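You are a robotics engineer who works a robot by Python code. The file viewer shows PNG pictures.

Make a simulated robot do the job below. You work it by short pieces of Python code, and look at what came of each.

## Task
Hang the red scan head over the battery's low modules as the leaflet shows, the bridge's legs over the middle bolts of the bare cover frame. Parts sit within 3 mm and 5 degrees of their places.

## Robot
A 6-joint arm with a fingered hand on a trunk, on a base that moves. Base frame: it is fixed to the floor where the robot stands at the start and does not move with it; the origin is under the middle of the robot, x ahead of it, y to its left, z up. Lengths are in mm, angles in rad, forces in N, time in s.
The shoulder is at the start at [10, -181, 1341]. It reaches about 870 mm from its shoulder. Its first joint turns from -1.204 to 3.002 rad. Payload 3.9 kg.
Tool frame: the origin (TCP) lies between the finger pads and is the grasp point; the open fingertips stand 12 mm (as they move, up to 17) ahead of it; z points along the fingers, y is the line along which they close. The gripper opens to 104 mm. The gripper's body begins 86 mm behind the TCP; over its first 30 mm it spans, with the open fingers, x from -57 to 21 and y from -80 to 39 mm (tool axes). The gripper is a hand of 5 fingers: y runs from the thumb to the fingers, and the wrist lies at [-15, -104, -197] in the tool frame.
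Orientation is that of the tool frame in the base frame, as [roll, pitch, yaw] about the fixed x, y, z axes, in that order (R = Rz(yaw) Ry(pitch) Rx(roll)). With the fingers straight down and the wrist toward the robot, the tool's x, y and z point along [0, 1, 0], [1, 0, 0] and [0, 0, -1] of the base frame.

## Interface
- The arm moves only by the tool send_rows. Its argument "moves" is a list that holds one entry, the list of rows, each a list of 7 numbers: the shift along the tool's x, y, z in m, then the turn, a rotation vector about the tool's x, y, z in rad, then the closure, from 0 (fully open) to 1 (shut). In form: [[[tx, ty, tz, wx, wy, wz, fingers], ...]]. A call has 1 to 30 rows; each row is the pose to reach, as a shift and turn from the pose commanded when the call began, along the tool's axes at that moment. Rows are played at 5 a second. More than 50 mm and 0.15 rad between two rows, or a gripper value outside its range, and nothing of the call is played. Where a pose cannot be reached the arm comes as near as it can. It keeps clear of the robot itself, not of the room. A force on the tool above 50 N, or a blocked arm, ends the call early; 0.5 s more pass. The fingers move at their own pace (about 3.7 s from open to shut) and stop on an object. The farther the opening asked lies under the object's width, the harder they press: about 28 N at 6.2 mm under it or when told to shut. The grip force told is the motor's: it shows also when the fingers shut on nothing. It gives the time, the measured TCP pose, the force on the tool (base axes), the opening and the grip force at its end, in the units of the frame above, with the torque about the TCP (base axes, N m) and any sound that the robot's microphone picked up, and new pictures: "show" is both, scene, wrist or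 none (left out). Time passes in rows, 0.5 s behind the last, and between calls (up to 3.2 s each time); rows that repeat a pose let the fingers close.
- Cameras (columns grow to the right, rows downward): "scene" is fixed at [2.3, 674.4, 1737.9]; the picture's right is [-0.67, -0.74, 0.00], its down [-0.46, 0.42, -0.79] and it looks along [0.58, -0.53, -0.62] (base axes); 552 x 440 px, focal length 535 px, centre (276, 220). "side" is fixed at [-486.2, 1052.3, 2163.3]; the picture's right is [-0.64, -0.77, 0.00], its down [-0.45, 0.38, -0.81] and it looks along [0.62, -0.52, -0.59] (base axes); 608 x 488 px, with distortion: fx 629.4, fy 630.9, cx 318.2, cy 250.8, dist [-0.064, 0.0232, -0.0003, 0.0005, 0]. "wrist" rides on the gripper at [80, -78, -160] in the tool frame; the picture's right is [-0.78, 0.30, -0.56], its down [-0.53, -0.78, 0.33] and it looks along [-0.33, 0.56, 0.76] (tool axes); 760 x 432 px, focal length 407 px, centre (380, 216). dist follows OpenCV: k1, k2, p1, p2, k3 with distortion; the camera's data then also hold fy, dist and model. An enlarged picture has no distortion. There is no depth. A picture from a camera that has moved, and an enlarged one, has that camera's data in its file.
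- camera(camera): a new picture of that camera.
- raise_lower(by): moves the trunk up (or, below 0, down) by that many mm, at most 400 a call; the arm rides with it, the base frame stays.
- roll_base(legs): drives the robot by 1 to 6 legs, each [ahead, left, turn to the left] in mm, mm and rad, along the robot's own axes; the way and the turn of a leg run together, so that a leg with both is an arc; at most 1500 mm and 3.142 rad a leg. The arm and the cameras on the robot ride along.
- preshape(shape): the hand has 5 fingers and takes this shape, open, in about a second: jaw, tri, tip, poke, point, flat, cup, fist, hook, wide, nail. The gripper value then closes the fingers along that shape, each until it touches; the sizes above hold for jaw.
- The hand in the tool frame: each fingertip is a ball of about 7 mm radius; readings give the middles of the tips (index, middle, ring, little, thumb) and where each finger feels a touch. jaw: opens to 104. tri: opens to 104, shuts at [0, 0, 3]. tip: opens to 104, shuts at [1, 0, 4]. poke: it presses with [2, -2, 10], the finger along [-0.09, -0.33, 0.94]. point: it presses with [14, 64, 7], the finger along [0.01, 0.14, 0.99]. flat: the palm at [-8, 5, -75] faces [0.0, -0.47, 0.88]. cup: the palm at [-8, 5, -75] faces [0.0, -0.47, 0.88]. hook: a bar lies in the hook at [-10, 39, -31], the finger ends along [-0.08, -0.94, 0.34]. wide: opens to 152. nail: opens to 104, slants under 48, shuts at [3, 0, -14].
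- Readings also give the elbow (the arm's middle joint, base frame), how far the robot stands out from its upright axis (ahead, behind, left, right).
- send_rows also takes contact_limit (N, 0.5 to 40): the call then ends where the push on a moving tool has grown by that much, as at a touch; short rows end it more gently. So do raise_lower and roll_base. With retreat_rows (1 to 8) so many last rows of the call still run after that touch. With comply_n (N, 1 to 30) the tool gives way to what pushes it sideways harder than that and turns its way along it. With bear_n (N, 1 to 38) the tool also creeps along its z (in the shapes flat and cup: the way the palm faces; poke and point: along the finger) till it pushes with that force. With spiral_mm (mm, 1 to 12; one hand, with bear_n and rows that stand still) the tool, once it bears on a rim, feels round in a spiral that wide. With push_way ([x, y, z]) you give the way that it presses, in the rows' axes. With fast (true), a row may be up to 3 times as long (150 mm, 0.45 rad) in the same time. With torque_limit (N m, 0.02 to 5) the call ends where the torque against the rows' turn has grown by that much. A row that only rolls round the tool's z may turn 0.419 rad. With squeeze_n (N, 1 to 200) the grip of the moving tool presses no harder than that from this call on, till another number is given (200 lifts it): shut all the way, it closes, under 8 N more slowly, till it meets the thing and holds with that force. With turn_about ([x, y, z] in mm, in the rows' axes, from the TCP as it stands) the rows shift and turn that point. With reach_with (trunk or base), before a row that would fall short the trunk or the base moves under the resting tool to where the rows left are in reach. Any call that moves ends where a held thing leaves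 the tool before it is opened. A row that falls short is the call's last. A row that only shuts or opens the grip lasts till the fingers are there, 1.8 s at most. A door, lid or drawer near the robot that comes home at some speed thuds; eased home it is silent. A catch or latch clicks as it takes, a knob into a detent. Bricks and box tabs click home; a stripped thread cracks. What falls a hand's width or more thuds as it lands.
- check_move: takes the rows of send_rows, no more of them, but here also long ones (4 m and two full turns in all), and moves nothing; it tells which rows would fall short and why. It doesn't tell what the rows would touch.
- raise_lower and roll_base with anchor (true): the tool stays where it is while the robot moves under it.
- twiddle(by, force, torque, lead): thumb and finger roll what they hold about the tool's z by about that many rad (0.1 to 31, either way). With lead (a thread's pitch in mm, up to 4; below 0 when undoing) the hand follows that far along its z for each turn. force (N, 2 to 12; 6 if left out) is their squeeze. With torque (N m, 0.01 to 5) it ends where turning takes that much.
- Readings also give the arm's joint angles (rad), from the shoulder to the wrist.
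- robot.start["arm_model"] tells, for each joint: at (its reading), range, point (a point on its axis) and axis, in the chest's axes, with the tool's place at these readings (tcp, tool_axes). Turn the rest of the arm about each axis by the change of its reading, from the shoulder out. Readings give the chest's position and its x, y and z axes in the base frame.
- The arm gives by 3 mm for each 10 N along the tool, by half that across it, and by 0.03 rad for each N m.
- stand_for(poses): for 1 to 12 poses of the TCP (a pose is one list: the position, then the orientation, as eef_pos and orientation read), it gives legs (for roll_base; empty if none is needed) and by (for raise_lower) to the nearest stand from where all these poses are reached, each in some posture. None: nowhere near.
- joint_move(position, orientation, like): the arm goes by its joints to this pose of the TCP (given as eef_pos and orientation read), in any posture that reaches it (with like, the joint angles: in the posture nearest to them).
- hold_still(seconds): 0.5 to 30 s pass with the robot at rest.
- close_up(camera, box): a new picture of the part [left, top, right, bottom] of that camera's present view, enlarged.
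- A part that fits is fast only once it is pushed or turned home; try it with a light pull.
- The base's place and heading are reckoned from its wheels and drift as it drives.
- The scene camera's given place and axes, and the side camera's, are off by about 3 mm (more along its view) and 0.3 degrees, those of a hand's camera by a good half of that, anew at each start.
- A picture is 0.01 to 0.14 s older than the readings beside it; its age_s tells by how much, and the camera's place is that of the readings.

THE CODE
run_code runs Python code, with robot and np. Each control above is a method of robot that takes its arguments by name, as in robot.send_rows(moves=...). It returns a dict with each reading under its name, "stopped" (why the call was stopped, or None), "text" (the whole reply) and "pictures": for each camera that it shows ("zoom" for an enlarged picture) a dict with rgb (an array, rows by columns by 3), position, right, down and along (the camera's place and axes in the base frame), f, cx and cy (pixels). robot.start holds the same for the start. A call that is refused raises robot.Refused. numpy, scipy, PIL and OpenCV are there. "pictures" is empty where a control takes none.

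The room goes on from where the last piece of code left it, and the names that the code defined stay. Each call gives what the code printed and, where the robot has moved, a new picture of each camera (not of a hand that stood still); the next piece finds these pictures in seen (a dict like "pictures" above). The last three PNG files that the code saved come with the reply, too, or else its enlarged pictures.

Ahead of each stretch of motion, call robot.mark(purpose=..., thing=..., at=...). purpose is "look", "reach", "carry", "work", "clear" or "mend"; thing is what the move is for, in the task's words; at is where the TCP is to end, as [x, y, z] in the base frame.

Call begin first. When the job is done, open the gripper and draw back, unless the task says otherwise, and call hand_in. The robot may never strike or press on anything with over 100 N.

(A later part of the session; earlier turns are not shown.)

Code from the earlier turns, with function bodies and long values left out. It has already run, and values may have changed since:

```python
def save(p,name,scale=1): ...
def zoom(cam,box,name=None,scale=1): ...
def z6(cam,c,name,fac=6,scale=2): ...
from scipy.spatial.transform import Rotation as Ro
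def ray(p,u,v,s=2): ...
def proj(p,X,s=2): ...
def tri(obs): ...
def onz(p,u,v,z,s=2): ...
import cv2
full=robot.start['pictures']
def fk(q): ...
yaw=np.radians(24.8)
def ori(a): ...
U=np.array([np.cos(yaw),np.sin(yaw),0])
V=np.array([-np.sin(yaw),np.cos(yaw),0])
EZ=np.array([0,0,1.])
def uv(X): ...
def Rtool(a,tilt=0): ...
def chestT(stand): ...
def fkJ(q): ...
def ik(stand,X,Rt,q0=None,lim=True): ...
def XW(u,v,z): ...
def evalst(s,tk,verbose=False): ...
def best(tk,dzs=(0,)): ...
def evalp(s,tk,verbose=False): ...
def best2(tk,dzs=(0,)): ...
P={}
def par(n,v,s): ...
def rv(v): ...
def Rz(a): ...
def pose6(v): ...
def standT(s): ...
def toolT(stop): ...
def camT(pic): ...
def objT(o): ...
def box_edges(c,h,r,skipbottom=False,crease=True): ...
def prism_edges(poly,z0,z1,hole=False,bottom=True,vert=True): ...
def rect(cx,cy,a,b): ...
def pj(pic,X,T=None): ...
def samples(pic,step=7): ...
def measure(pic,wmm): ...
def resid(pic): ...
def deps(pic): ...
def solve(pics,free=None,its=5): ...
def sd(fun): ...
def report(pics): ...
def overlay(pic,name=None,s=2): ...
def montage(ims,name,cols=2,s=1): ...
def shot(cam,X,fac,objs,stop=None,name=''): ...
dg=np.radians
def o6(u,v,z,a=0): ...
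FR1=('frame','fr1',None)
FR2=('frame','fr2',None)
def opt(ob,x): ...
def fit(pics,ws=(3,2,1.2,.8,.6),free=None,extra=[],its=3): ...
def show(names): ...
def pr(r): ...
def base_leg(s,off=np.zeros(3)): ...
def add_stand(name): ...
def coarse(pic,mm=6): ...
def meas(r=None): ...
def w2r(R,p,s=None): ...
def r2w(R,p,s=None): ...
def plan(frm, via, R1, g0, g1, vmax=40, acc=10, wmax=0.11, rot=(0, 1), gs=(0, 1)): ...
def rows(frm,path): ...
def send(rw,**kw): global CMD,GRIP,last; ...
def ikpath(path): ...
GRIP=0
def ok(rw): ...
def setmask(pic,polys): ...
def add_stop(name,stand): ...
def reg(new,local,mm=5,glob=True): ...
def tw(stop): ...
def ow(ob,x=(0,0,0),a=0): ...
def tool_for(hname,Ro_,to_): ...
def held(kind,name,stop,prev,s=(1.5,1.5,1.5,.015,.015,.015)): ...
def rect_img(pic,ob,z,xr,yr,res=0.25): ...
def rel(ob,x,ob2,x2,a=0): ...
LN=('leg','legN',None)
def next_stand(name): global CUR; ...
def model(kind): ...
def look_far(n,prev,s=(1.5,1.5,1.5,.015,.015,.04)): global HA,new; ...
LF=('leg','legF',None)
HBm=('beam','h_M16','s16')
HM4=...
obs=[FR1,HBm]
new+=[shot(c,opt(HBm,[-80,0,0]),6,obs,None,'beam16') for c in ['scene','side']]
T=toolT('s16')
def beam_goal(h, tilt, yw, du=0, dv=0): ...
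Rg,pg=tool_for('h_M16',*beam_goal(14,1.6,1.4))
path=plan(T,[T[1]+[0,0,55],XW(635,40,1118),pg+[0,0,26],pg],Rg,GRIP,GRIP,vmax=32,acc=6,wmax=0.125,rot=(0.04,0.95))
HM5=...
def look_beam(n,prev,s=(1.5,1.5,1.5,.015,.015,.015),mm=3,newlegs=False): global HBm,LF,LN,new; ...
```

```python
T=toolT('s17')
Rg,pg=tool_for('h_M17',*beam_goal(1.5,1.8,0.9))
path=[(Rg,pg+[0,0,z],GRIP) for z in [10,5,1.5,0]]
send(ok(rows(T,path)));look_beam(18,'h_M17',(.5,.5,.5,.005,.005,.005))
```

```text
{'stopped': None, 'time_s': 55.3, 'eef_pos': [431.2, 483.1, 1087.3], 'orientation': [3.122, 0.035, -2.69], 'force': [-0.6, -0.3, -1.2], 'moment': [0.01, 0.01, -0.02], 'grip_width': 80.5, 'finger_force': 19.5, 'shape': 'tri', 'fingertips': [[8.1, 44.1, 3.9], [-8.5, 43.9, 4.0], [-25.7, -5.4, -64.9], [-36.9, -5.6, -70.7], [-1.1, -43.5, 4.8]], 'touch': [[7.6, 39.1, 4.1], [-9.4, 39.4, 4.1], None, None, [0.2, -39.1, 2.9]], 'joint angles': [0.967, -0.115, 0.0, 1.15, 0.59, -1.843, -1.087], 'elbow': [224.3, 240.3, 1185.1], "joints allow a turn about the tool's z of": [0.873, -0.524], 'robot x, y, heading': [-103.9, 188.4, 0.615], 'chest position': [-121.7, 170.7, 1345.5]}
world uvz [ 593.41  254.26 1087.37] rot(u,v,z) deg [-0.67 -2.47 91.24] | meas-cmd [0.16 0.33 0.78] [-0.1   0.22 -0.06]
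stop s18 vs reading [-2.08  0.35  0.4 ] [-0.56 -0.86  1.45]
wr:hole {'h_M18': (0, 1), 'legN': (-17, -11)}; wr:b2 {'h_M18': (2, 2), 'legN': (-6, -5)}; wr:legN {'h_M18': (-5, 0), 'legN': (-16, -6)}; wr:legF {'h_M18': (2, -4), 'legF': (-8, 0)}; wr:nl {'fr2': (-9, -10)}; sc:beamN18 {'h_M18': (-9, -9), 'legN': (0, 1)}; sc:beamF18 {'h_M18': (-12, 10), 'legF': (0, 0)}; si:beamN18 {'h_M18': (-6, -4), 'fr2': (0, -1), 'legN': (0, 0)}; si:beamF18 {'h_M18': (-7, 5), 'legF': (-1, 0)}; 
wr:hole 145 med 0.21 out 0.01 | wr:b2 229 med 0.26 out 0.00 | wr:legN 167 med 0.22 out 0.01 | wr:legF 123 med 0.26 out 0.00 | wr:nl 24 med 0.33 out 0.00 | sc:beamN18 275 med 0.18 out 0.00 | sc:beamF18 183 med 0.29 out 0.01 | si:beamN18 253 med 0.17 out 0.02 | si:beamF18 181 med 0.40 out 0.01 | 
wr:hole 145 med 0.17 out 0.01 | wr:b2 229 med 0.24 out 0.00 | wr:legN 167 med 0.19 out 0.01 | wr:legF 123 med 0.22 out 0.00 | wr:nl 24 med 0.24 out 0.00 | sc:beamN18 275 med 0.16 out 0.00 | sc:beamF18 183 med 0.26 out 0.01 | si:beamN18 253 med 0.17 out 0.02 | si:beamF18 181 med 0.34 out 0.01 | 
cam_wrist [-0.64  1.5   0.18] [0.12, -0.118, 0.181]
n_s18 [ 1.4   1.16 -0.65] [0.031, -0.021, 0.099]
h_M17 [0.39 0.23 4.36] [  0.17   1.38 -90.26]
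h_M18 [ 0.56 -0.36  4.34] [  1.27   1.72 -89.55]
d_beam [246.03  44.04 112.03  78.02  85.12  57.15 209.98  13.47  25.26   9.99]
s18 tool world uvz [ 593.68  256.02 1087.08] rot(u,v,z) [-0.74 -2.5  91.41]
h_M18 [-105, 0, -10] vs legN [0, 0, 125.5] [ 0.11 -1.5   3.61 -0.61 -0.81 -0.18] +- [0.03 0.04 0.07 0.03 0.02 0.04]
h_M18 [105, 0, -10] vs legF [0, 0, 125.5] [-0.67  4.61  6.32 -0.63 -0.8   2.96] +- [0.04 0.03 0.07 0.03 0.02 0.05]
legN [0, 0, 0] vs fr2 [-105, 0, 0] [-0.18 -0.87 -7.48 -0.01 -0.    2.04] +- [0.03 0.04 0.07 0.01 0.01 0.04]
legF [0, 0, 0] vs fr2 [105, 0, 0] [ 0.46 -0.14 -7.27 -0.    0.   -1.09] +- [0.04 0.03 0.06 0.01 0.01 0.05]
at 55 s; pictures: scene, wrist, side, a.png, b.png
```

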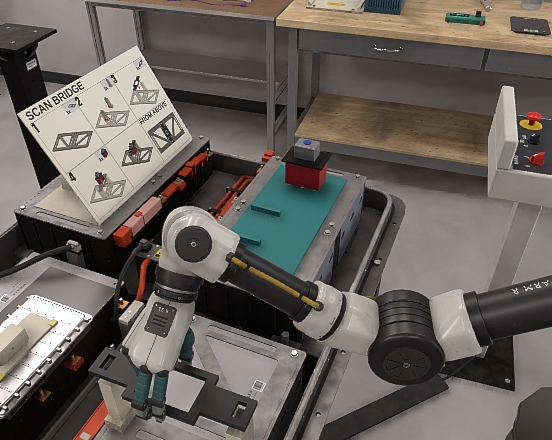

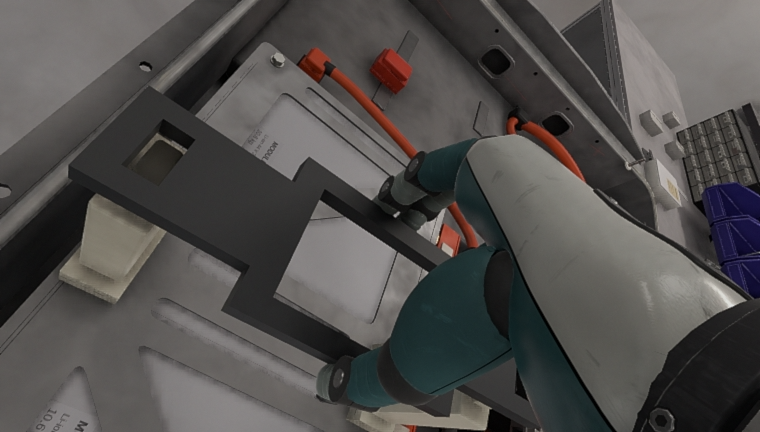

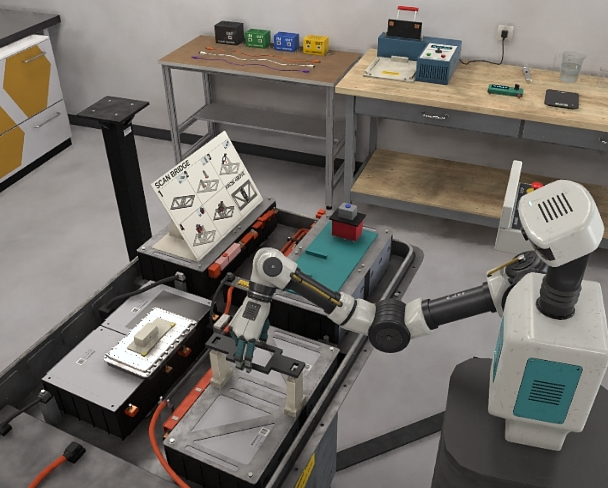

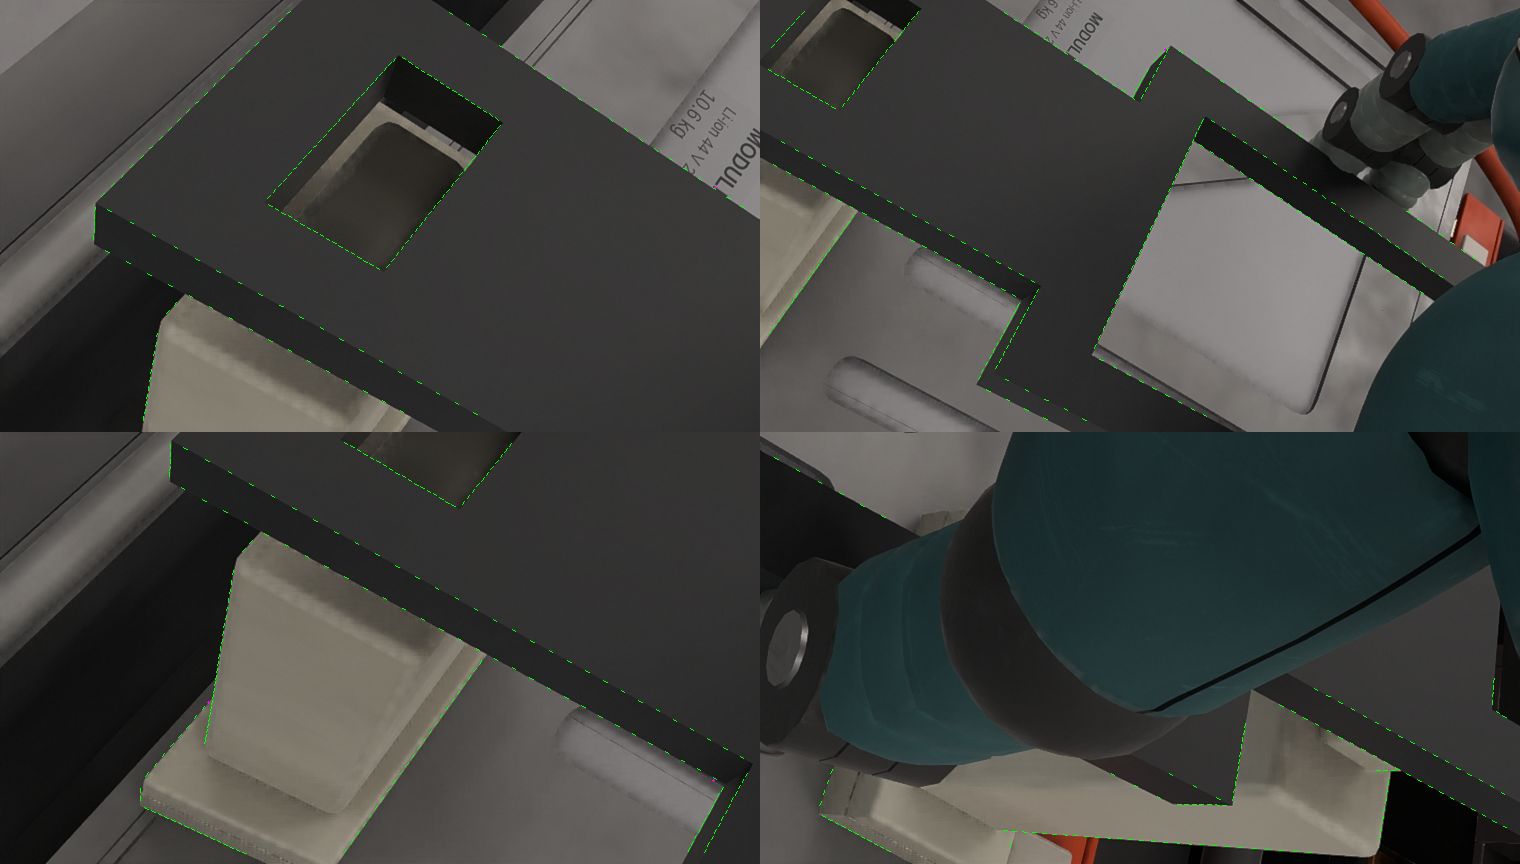

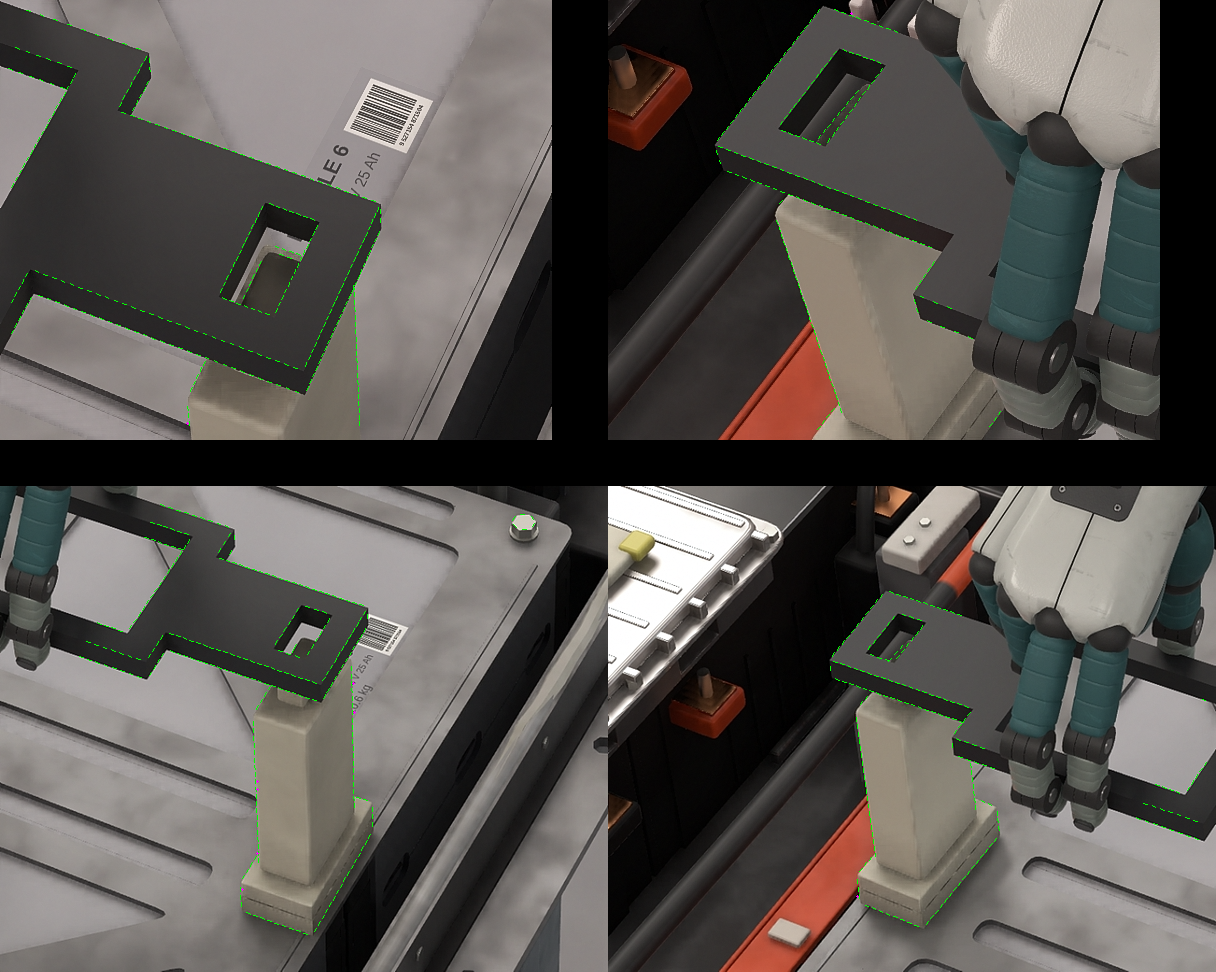

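```python
def lin(T,G,n,g=None):
    w=Ro.from_matrix(T[0].T@G[0]).as_rotvec();out=[]
    for i in range(1,n+1):
        a=i/n;a=0.5*a+0.5*(3*a*a-2*a**3);out.append((T[0]@rv(w*a),T[1]+(G[1]-T[1])*a,GRIP if g is None else g))
    return out
T=toolT('s18')
G=tool_for('h_M18',*beam_goal(1.5,2.0,1.3))
print('want',uv(G[1]),np.degrees(uv(Ro.from_matrix(G[0]@Rtool(yaw).T).as_rotvec())))
send(ok(rows(T,lin(T,G,4))));look_beam(19,'h_M18',(.5,.5,.5,.015,.015,.015))
```

```text
want [ 593.43  256.42 1087.16] [-1.17 -3.95 90.84]
{'stopped': None, 'time_s': 56.2, 'eef_pos': [430.3, 483.9, 1085.5], 'orientation': [3.109, 0.057, -2.699], 'force': [0.5, 0.5, -2.1], 'moment': [-0.01, 0.02, -0.03], 'grip_width': 80.5, 'finger_force': 20.3, 'shape': 'tri', 'fingertips': [[8.1, 44.1, 3.9], [-8.5, 43.9, 4.0], [-25.7, -5.4, -64.9], [-36.9, -5.6, -70.7], [-1.1, -43.5, 4.8]], 'touch': [[8.3, 39.3, 3.8], [-9.2, 39.7, 4.0], None, None, [-0.4, -38.8, 2.9]], 'joint angles': [0.942, -0.115, 0.0, 1.194, 0.59, -1.836, -1.084], 'elbow': [222.1, 241.6, 1178.5], "joints allow a turn about the tool's z of": [0.873, -0.524], 'robot x, y, heading': [-103.9, 188.4, 0.615], 'chest position': [-121.7, 170.6, 1345.5]}
world uvz [ 593.19  255.47 1085.53] rot(u,v,z) deg [-1.08 -4.05 90.72] | meas-cmd [-0.07  1.03 -1.1 ] [0.   0.16 0.01]
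stop s19 vs reading [-1.05  0.79  1.28] [-1.1  -0.26  1.41]
wr:hole {'h_M19': (0, 0), 'legN': (1, -5)}; wr:b2 {'h_M19': (0, 0), 'legN': (1, -3)}; wr:legN {'h_M19': (0, 0), 'legN': (0, -3)}; wr:legF {'h_M19': (0, 0), 'legF': (0, -1)}; wr:nl {'fr2': (3, -3)}; sc:beamN19 {'h_M19': (0, -1), 'legN': (0, 1)}; sc:beamF19 {'h_M19': (-1, 0), 'legF': (0, 0)}; si:beamN19 {'h_M19': (0, 0), 'fr2': (0, -1), 'legN': (0, 0)}; si:beamF19 {'h_M19': (-1, 0), 'legF': (0, 0)}; 
wr:hole 147 med 0.29 out 0.00 | wr:b2 224 med 0.25 out 0.01 | wr:legN 155 med 0.28 out 0.00 | wr:legF 119 med 0.34 out 0.03 | wr:nl 24 med 0.30 out 0.00 | sc:beamN19 261 med 0.14 out 0.01 | sc:beamF19 175 med 0.34 out 0.00 | si:beamN19 254 med 0.15 out 0.03 | si:beamF19 176 med 0.32 out 0.01 | 
wr:hole 147 med 0.26 out 0.00 | wr:b2 224 med 0.22 out 0.01 | wr:legN 155 med 0.26 out 0.00 | wr:legF 119 med 0.31 out 0.03 | wr:nl 24 med 0.30 out 0.00 | sc:beamN19 261 med 0.12 out 0.01 | sc:beamF19 175 med 0.28 out 0.00 | si:beamN19 254 med 0.14 out 0.03 | si:beamF19 176 med 0.28 out 0.01 | 
cam_wrist [-0.64  1.53  0.19] [0.124, -0.124, 0.176]
n_s19 [ 0.3   0.02 -0.32] [-0.064, -0.002, 0.091]
h_M18 [ 0.54 -0.37  4.32] [  1.27   1.73 -89.54]
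h_M19 [ 0.53 -0.36  4.36] [  1.2    1.73 -89.54]
d_beam [246.04  44.04 112.02  78.01  85.13  57.15 209.98  13.48  25.27   9.99]
s19 tool world uvz [ 592.84  256.5  1086.48] rot(u,v,z) [-1.14 -3.92 90.9 ]
h_M19 [-105, 0, -10] vs legN [0, 0, 125.5] [-0.55 -0.04  0.79  0.06 -2.02 -0.71] +- [0.03 0.04 0.07 0.04 0.02 0.04]
h_M19 [105, 0, -10] vs legF [0, 0, 125.5] [-1.37  4.21  7.98  0.   -2.03  2.42] +- [0.04 0.03 0.07 0.04 0.02 0.04]
legN [0, 0, 0] vs fr2 [-105, 0, 0] [-0.15 -0.88 -7.48 -0.01 -0.    2.07] +- [0.03 0.04 0.06 0.01 0.01 0.04]
legF [0, 0, 0] vs fr2 [105, 0, 0] [ 0.46 -0.14 -7.26 -0.    0.01 -1.06] +- [0.03 0.03 0.06 0.01 0.01 0.04]
at 56 s; pictures: scene, wrist, side, a.png, b.png
```

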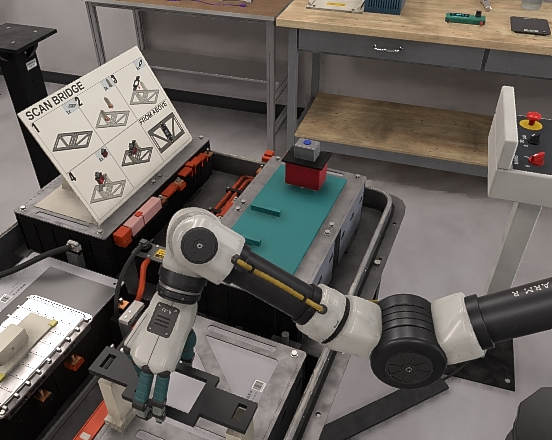

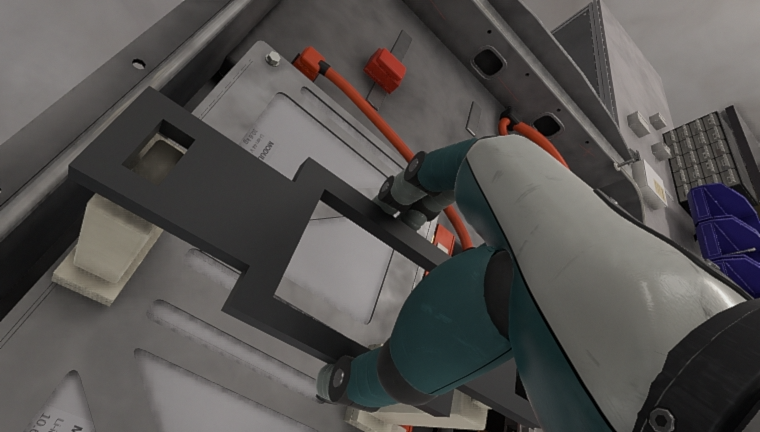

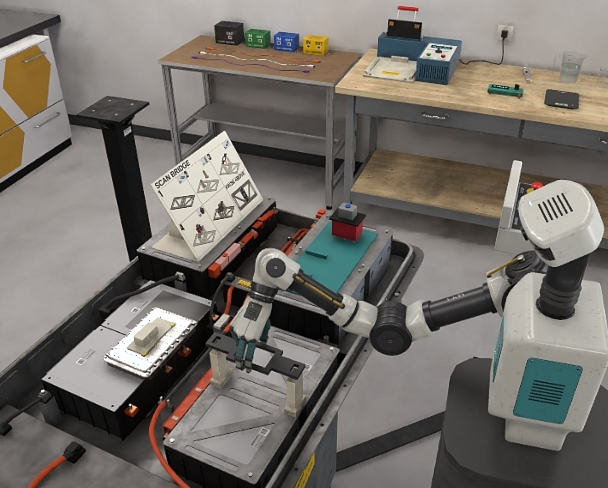

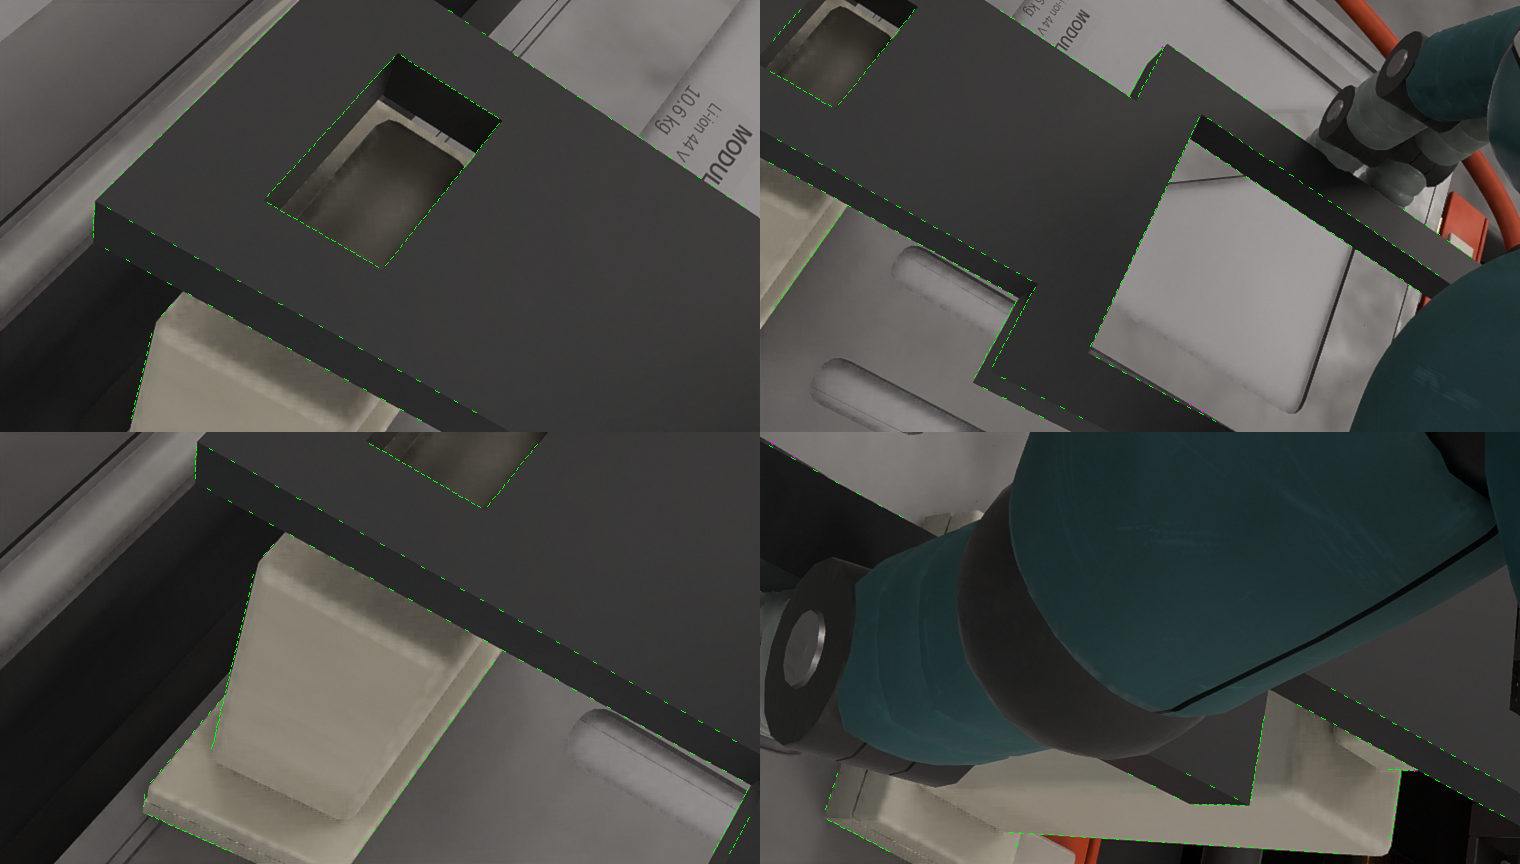

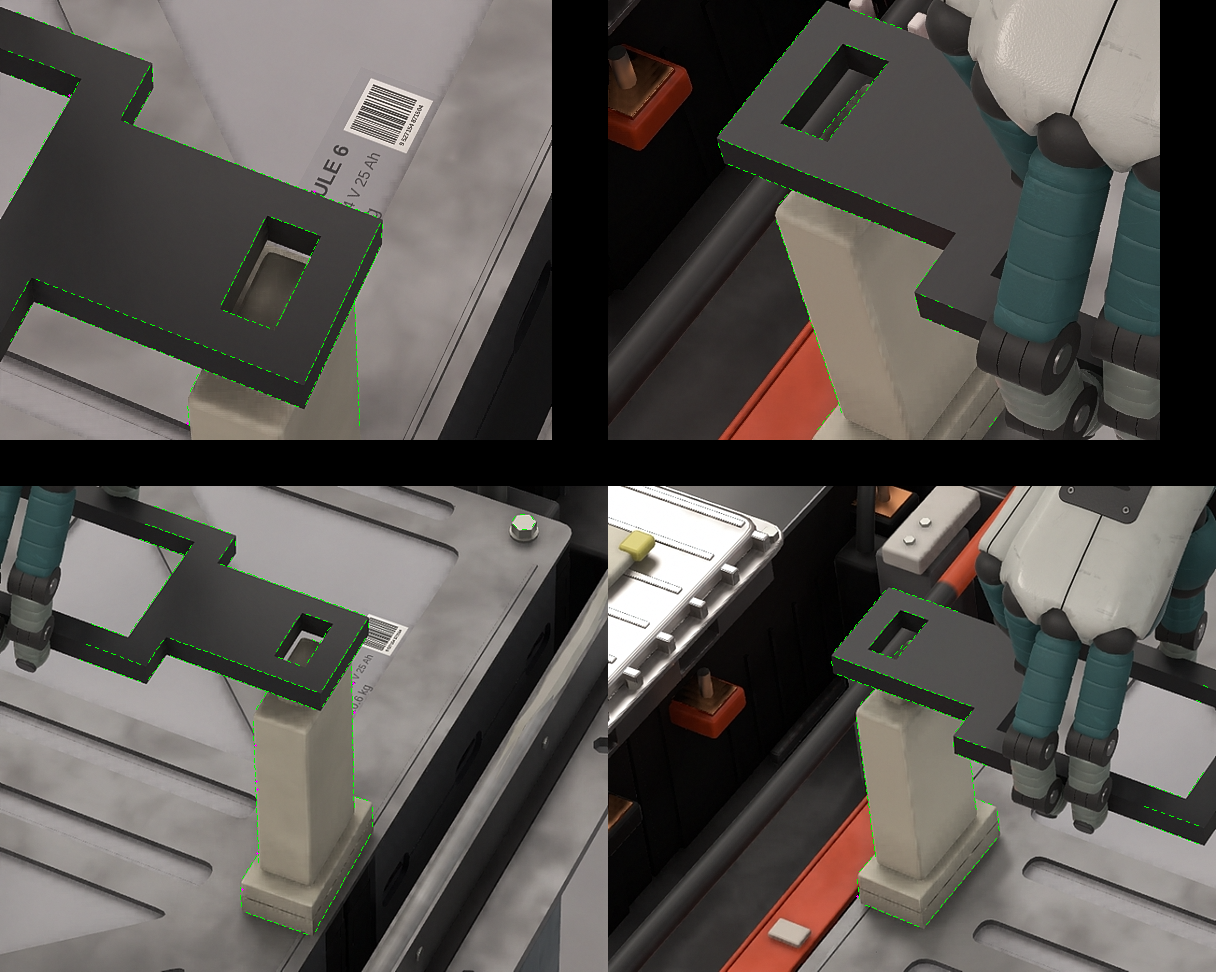

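```python
T=toolT('s19')
path=[(T[0],T[1]+U*0.6+EZ*z,GRIP) for z in [0,-0.4,-1.2,-2.4,-3.8,-4.8]]
send(ok(rows(T,path)));look_beam(20,'h_M19',(.5,.5,.5,.02,.02,.02),mm=4,newlegs=True)
```

```text
{'stopped': None, 'time_s': 57.7, 'eef_pos': [431.1, 484.2, 1082.7], 'orientation': [3.109, 0.057, -2.699], 'force': [0.5, -0.4, -1.2], 'moment': [0.02, 0.03, -0.02], 'grip_width': 80.4, 'finger_force': 19.8, 'shape': 'tri', 'fingertips': [[8.1, 44.1, 3.9], [-8.5, 43.9, 4.0], [-25.7, -5.4, -64.9], [-36.9, -5.6, -70.7], [0.3, -43.3, 3.1]], 'touch': [[8.1, 38.8, 4.5], [-9.4, 39.0, 4.1], None, None, [-0.1, -38.3, 2.9]], 'joint angles': [0.937, -0.115, 0.0, 1.189, 0.59, -1.829, -1.091], 'elbow': [219.0, 238.3, 1178.5], "joints allow a turn about the tool's z of": [0.873, -0.524], 'robot x, y, heading': [-103.9, 188.4, 0.615], 'chest position': [-121.7, 170.6, 1345.5]}
world uvz [ 594.04  255.4  1082.72] rot(u,v,z) deg [-1.08 -4.05 90.73] | meas-cmd [0.16 0.96 0.9 ] [0.   0.16 0.01]
stop s20 vs reading [-1.3   0.57 -0.02] [-1.06 -2.55  3.19]
wr:hole {'legN20': (5, -4), 'h_M20': (0, 0)}; wr:b2 {'legN20': (5, -3), 'h_M20': (0, 0)}; wr:legN {'legN20': (3, 1), 'h_M20': (0, 0)}; wr:legF {'h_M20': (0, 0), 'legF20': (4, 0)}; wr:nl {'fr2': (2, 2)}; sc:beamN20 {'legN20': (0, 1), 'h_M20': (1, 0)}; sc:beamF20 {'h_M20': (2, 1), 'legF20': (0, 0)}; si:beamN20 {'legN20': (0, 0), 'fr2': (0, -1), 'h_M20': (1, 0)}; si:beamF20 {'h_M20': (0, 1), 'legF20': (0, 0)}; 
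wr:hole 161 med 0.18 out 0.00 | wr:b2 228 med 0.19 out 0.01 | wr:legN 167 med 0.20 out 0.01 | wr:legF 123 med 0.21 out 0.00 | wr:nl 24 med 0.34 out 0.00 | sc:beamN20 264 med 0.14 out 0.00 | sc:beamF20 181 med 0.19 out 0.00 | si:beamN20 253 med 0.19 out 0.02 | si:beamF20 174 med 0.31 out 0.01 | 
wr:hole 161 med 0.17 out 0.00 | wr:b2 228 med 0.20 out 0.01 | wr:legN 167 med 0.18 out 0.01 | wr:legF 123 med 0.20 out 0.00 | wr:nl 24 med 0.34 out 0.00 | sc:beamN20 264 med 0.14 out 0.00 | sc:beamF20 181 med 0.18 out 0.00 | si:beamN20 253 med 0.18 out 0.02 | si:beamF20 174 med 0.28 out 0.01 | 
cam_wrist [-0.64  1.55  0.18] [0.127, -0.123, 0.183]
n_s20 [-0.08 -0.2  -0.37] [-0.002, 0.123, -0.023]
h_M19 [ 0.52 -0.36  4.36] [  1.2    1.73 -89.55]
h_M20 [ 0.53 -0.34  4.31] [  1.26   1.79 -89.54]
d_beam [246.04  44.05 112.02  78.02  85.13  57.15 209.98  13.48  25.28   9.99]
s20 tool world uvz [ 592.88  256.3  1082.31] rot(u,v,z) [-1.12 -3.99 90.89]
h_M20 [-105, 0, -10] vs legN20 [0, 0, 125.5] [-0.47 -0.39 -3.45  0.14 -1.94 -0.8 ] +- [0.05 0.13 0.1  0.08 0.03 0.09]
h_M20 [105, 0, -10] vs legF20 [0, 0, 125.5] [-1.37  3.92  3.79  0.01 -2.02  2.46] +- [0.08 0.09 0.08 0.06 0.04 0.11]
legN20 [0, 0, 0] vs fr2 [-105, 0, 0] [-0.07 -0.93 -7.4  -0.1  -0.05  2.16] +- [0.05 0.06 0.1  0.07 0.03 0.09]
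legF20 [0, 0, 0] vs fr2 [105, 0, 0] [ 0.48 -0.11 -7.34 -0.02  0.02 -1.1 ] +- [0.05 0.06 0.09 0.05 0.04 0.11]
at 58 s; pictures: scene, wrist, side, a.png, b.png
```

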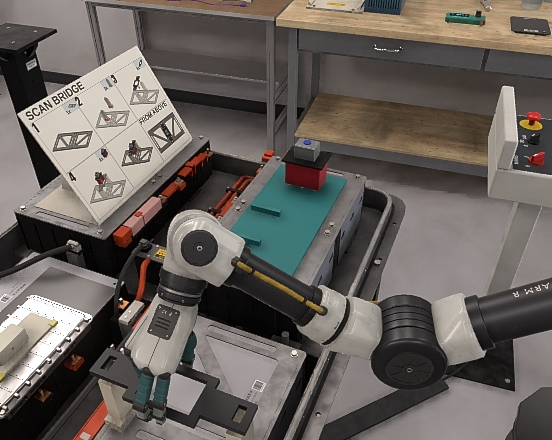

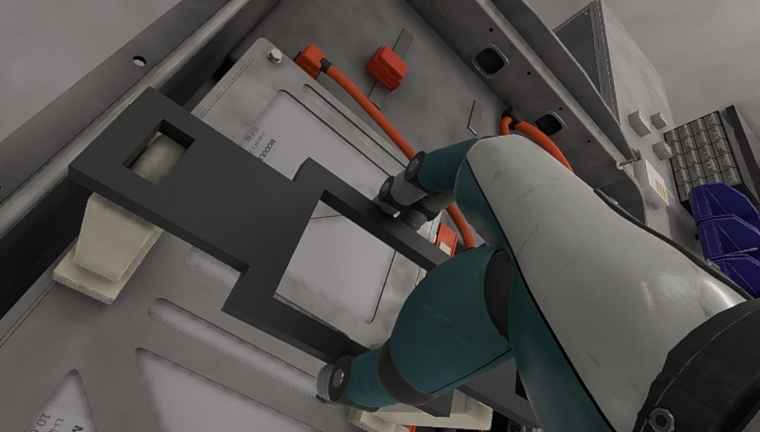

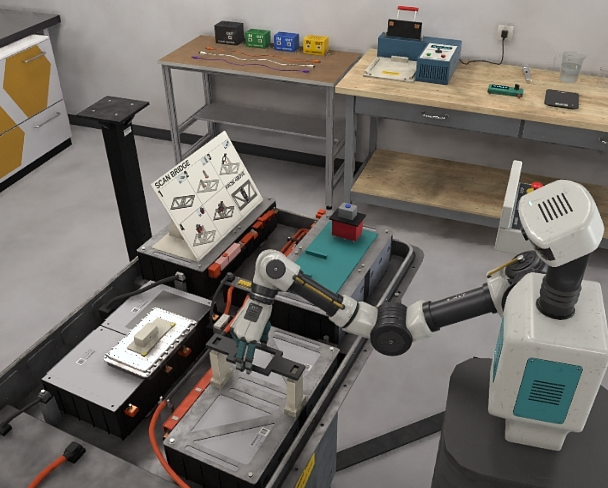

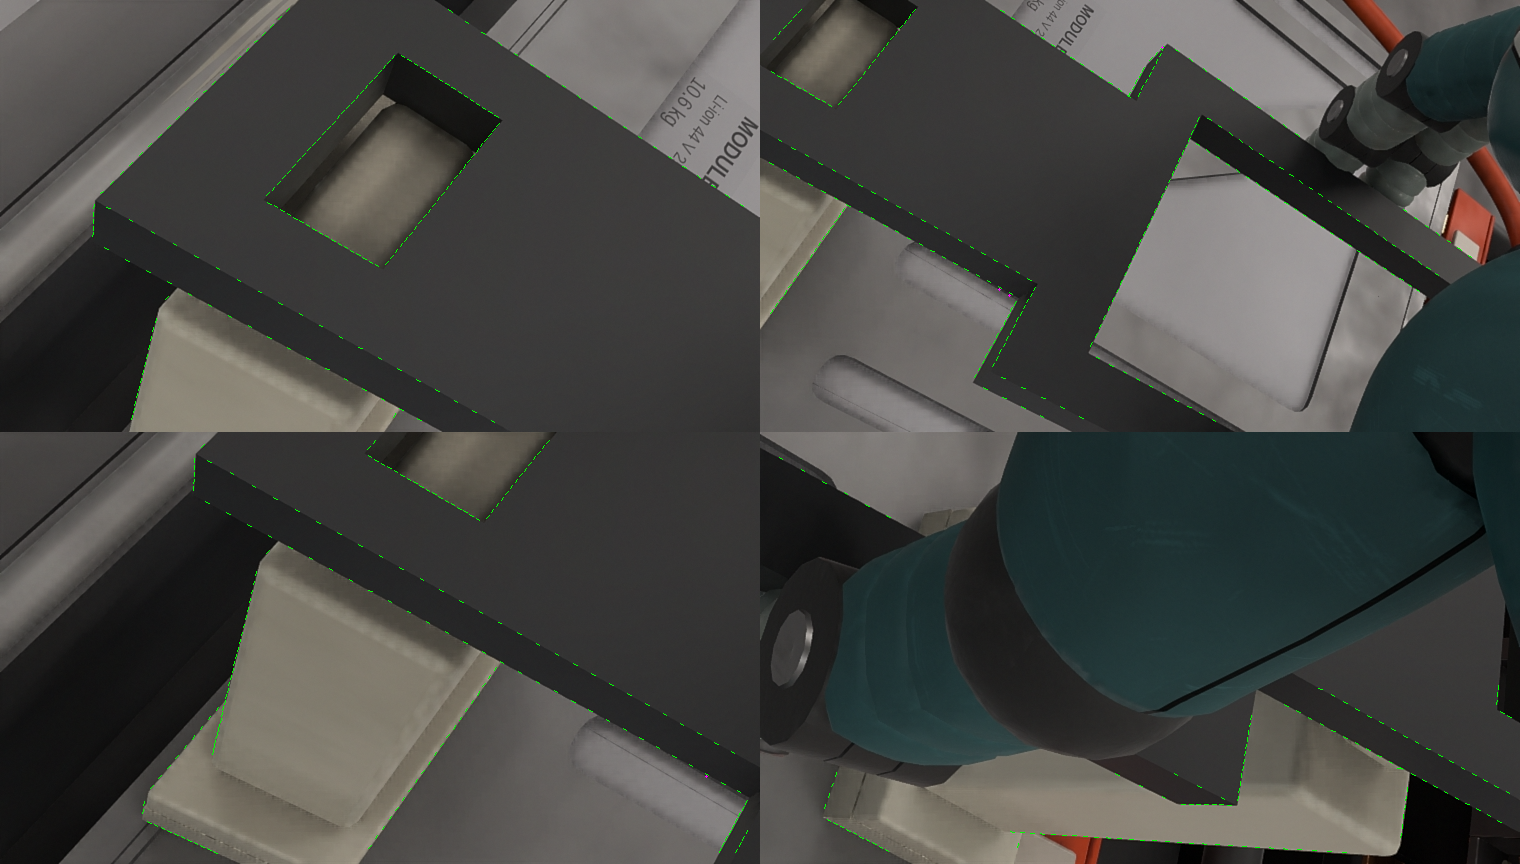

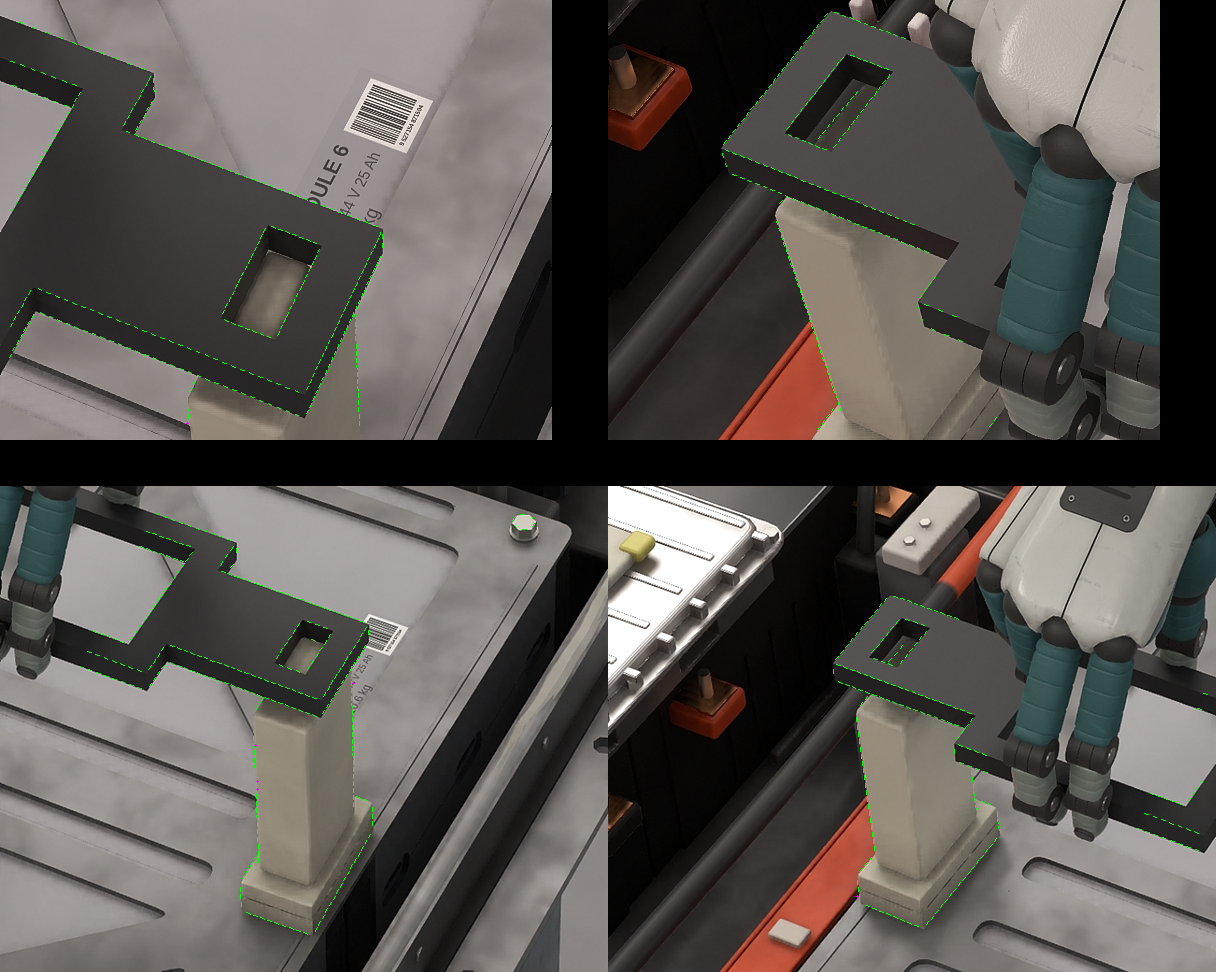

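```python
def beam_goal2(h,tilt,du=0,dv=0):
    a=opt(LF,[0,0,125.5])-opt(LN,[0,0,125.5]);R=Rz(np.arctan2(a[1],a[0]))@rv([0,-dg(tilt),0]);c=opt(LF,[0,0,125.5+h])+U*du+V*dv
    return R,c-R@np.array([105,0,-10.])
LNs,LFs=('leg','legN',None),('leg','legF',None)
LF=LFs;LN=LNs
T=toolT('s20')
G=tool_for('h_M20',*beam_goal2(1.5,1.8))
print('want',uv(G[1]),np.degrees(uv(Ro.from_matrix(G[0]@Rtool(yaw).T).as_rotvec())))
send(ok(rows(T,lin(T,G,4))));look_beam(21,'h_M20',(.5,.5,.5,.02,.02,.02),mm=3,newlegs=True)
rel(HBm,[105,0,-10],LFs,[0,0,125.5])
```

```text
want [ 594.16  254.44 1080.47] [-0.99 -3.82 89.73]
{'stopped': None, 'time_s': 59.0, 'eef_pos': [433.4, 482.4, 1080.9], 'orientation': [3.108, 0.054, -2.718], 'force': [-0.4, 0.3, -1.3], 'moment': [0.01, -0.02, -0.01], 'grip_width': 79.8, 'finger_force': 19.9, 'shape': 'tri', 'fingertips': [[8.1, 44.1, 3.9], [-8.5, 43.9, 4.0], [-25.7, -5.4, -64.9], [-36.9, -5.6, -70.7], [0.3, -43.3, 3.1]], 'touch': [[8.4, 39.8, 3.7], [-9.2, 39.3, 3.8], None, None, [0.7, -38.6, 3.1]], 'joint angles': [0.935, -0.11, 0.0, 1.185, 0.59, -1.817, -1.079], 'elbow': [222.4, 239.2, 1176.7], "joints allow a turn about the tool's z of": [0.873, -0.524], 'robot x, y, heading': [-103.9, 188.4, 0.615], 'chest position': [-121.8, 170.6, 1345.5]}
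world uvz [ 595.32  252.8  1080.89] rot(u,v,z) deg [-0.93 -3.93 89.64] | meas-cmd [0.22 0.22 0.94] [0.05 0.13 0.08]
stop s21 vs reading [-1.06 -1.24  0.26] [-1.21  0.39  1.11]
wr:hole {'h_M21': (2, -8), 'legN21': (-15, 8)}; wr:b2 {'h_M21': (-1, -2), 'legN21': (2, -12)}; wr:legN {'h_M21': (1, -8), 'legN21': (-15, 6)}; wr:legF {'legF21': (-7, 10), 'h_M21': (-4, 3)}; wr:nl {'fr2': (-12, 0)}; sc:beamN21 {'h_M21': (-8, 8), 'legN21': (-3, -2)}; sc:beamF21 {'legF21': (0, 0), 'h_M21': (-7, 5)}; si:beamN21 {'fr2': (-1, 0), 'h_M21': (-5, 4), 'legN21': (-1, 0)}; si:beamF21 {'legF21': (0, 0), 'h_M21': (-4, 3)}; 
wr:hole 162 med 0.24 out 0.02 | wr:b2 231 med 0.21 out 0.01 | wr:legN 169 med 0.18 out 0.01 | wr:legF 137 med 0.28 out 0.01 | wr:nl 24 med 0.33 out 0.00 | sc:beamN21 254 med 0.14 out 0.00 | sc:beamF21 181 med 0.14 out 0.00 | si:beamN21 249 med 0.21 out 0.01 | si:beamF21 177 med 0.25 out 0.01 | 
wr:hole 162 med 0.23 out 0.02 | wr:b2 231 med 0.21 out 0.01 | wr:legN 169 med 0.17 out 0.01 | wr:legF 137 med 0.25 out 0.01 | wr:nl 24 med 0.32 out 0.00 | sc:beamN21 254 med 0.13 out 0.00 | sc:beamF21 181 med 0.14 out 0.00 | si:beamN21 249 med 0.19 out 0.01 | si:beamF21 177 med 0.22 out 0.01 | 
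cam_wrist [-0.58  1.62  0.23] [0.135, -0.123, 0.175]
n_s21 [ 0.22  2.08 -0.45] [0.085, -0.055, 0.044]
h_M20 [ 0.55 -0.44  4.28] [  1.26   1.79 -89.53]
h_M21 [ 0.57 -0.16  4.37] [  1.43   1.91 -89.94]
d_beam [246.04  44.05 112.01  78.02  85.14  57.16 209.98  13.49  25.29   9.99]
s21 tool world uvz [ 594.95  254.11 1080.69] rot(u,v,z) [-0.95 -3.97 89.74]
h_M21 [-105, 0, -10] vs legN21 [0, 0, 125.5] [ 0.41  0.17 -4.42  0.16 -2.08 -2.29] +- [0.06 0.15 0.1  0.08 0.04 0.08]
h_M21 [105, 0, -10] vs legF21 [0, 0, 125.5] [ 0.57 -1.03  1.61 -0.02 -1.7   0.7 ] +- [0.07 0.08 0.08 0.06 0.03 0.09]
legN21 [0, 0, 0] vs fr2 [-105, 0, 0] [-0.08 -0.87 -7.44 -0.12  0.39  2.1 ] +- [0.05 0.06 0.09 0.08 0.04 0.08]
legF21 [0, 0, 0] vs fr2 [105, 0, 0] [ 0.5  -0.07 -7.26  0.02  0.   -0.9 ] +- [0.05 0.05 0.08 0.05 0.03 0.09]
h_M21 [105, 0, -10] vs legF [0, 0, 125.5] [ 0.62 -1.01  1.59 -0.   -1.7   0.87] +- [0.04 0.05 0.08 0.04 0.02 0.04]
at 59 s; pictures: scene, wrist, side, a.png, b.png
```

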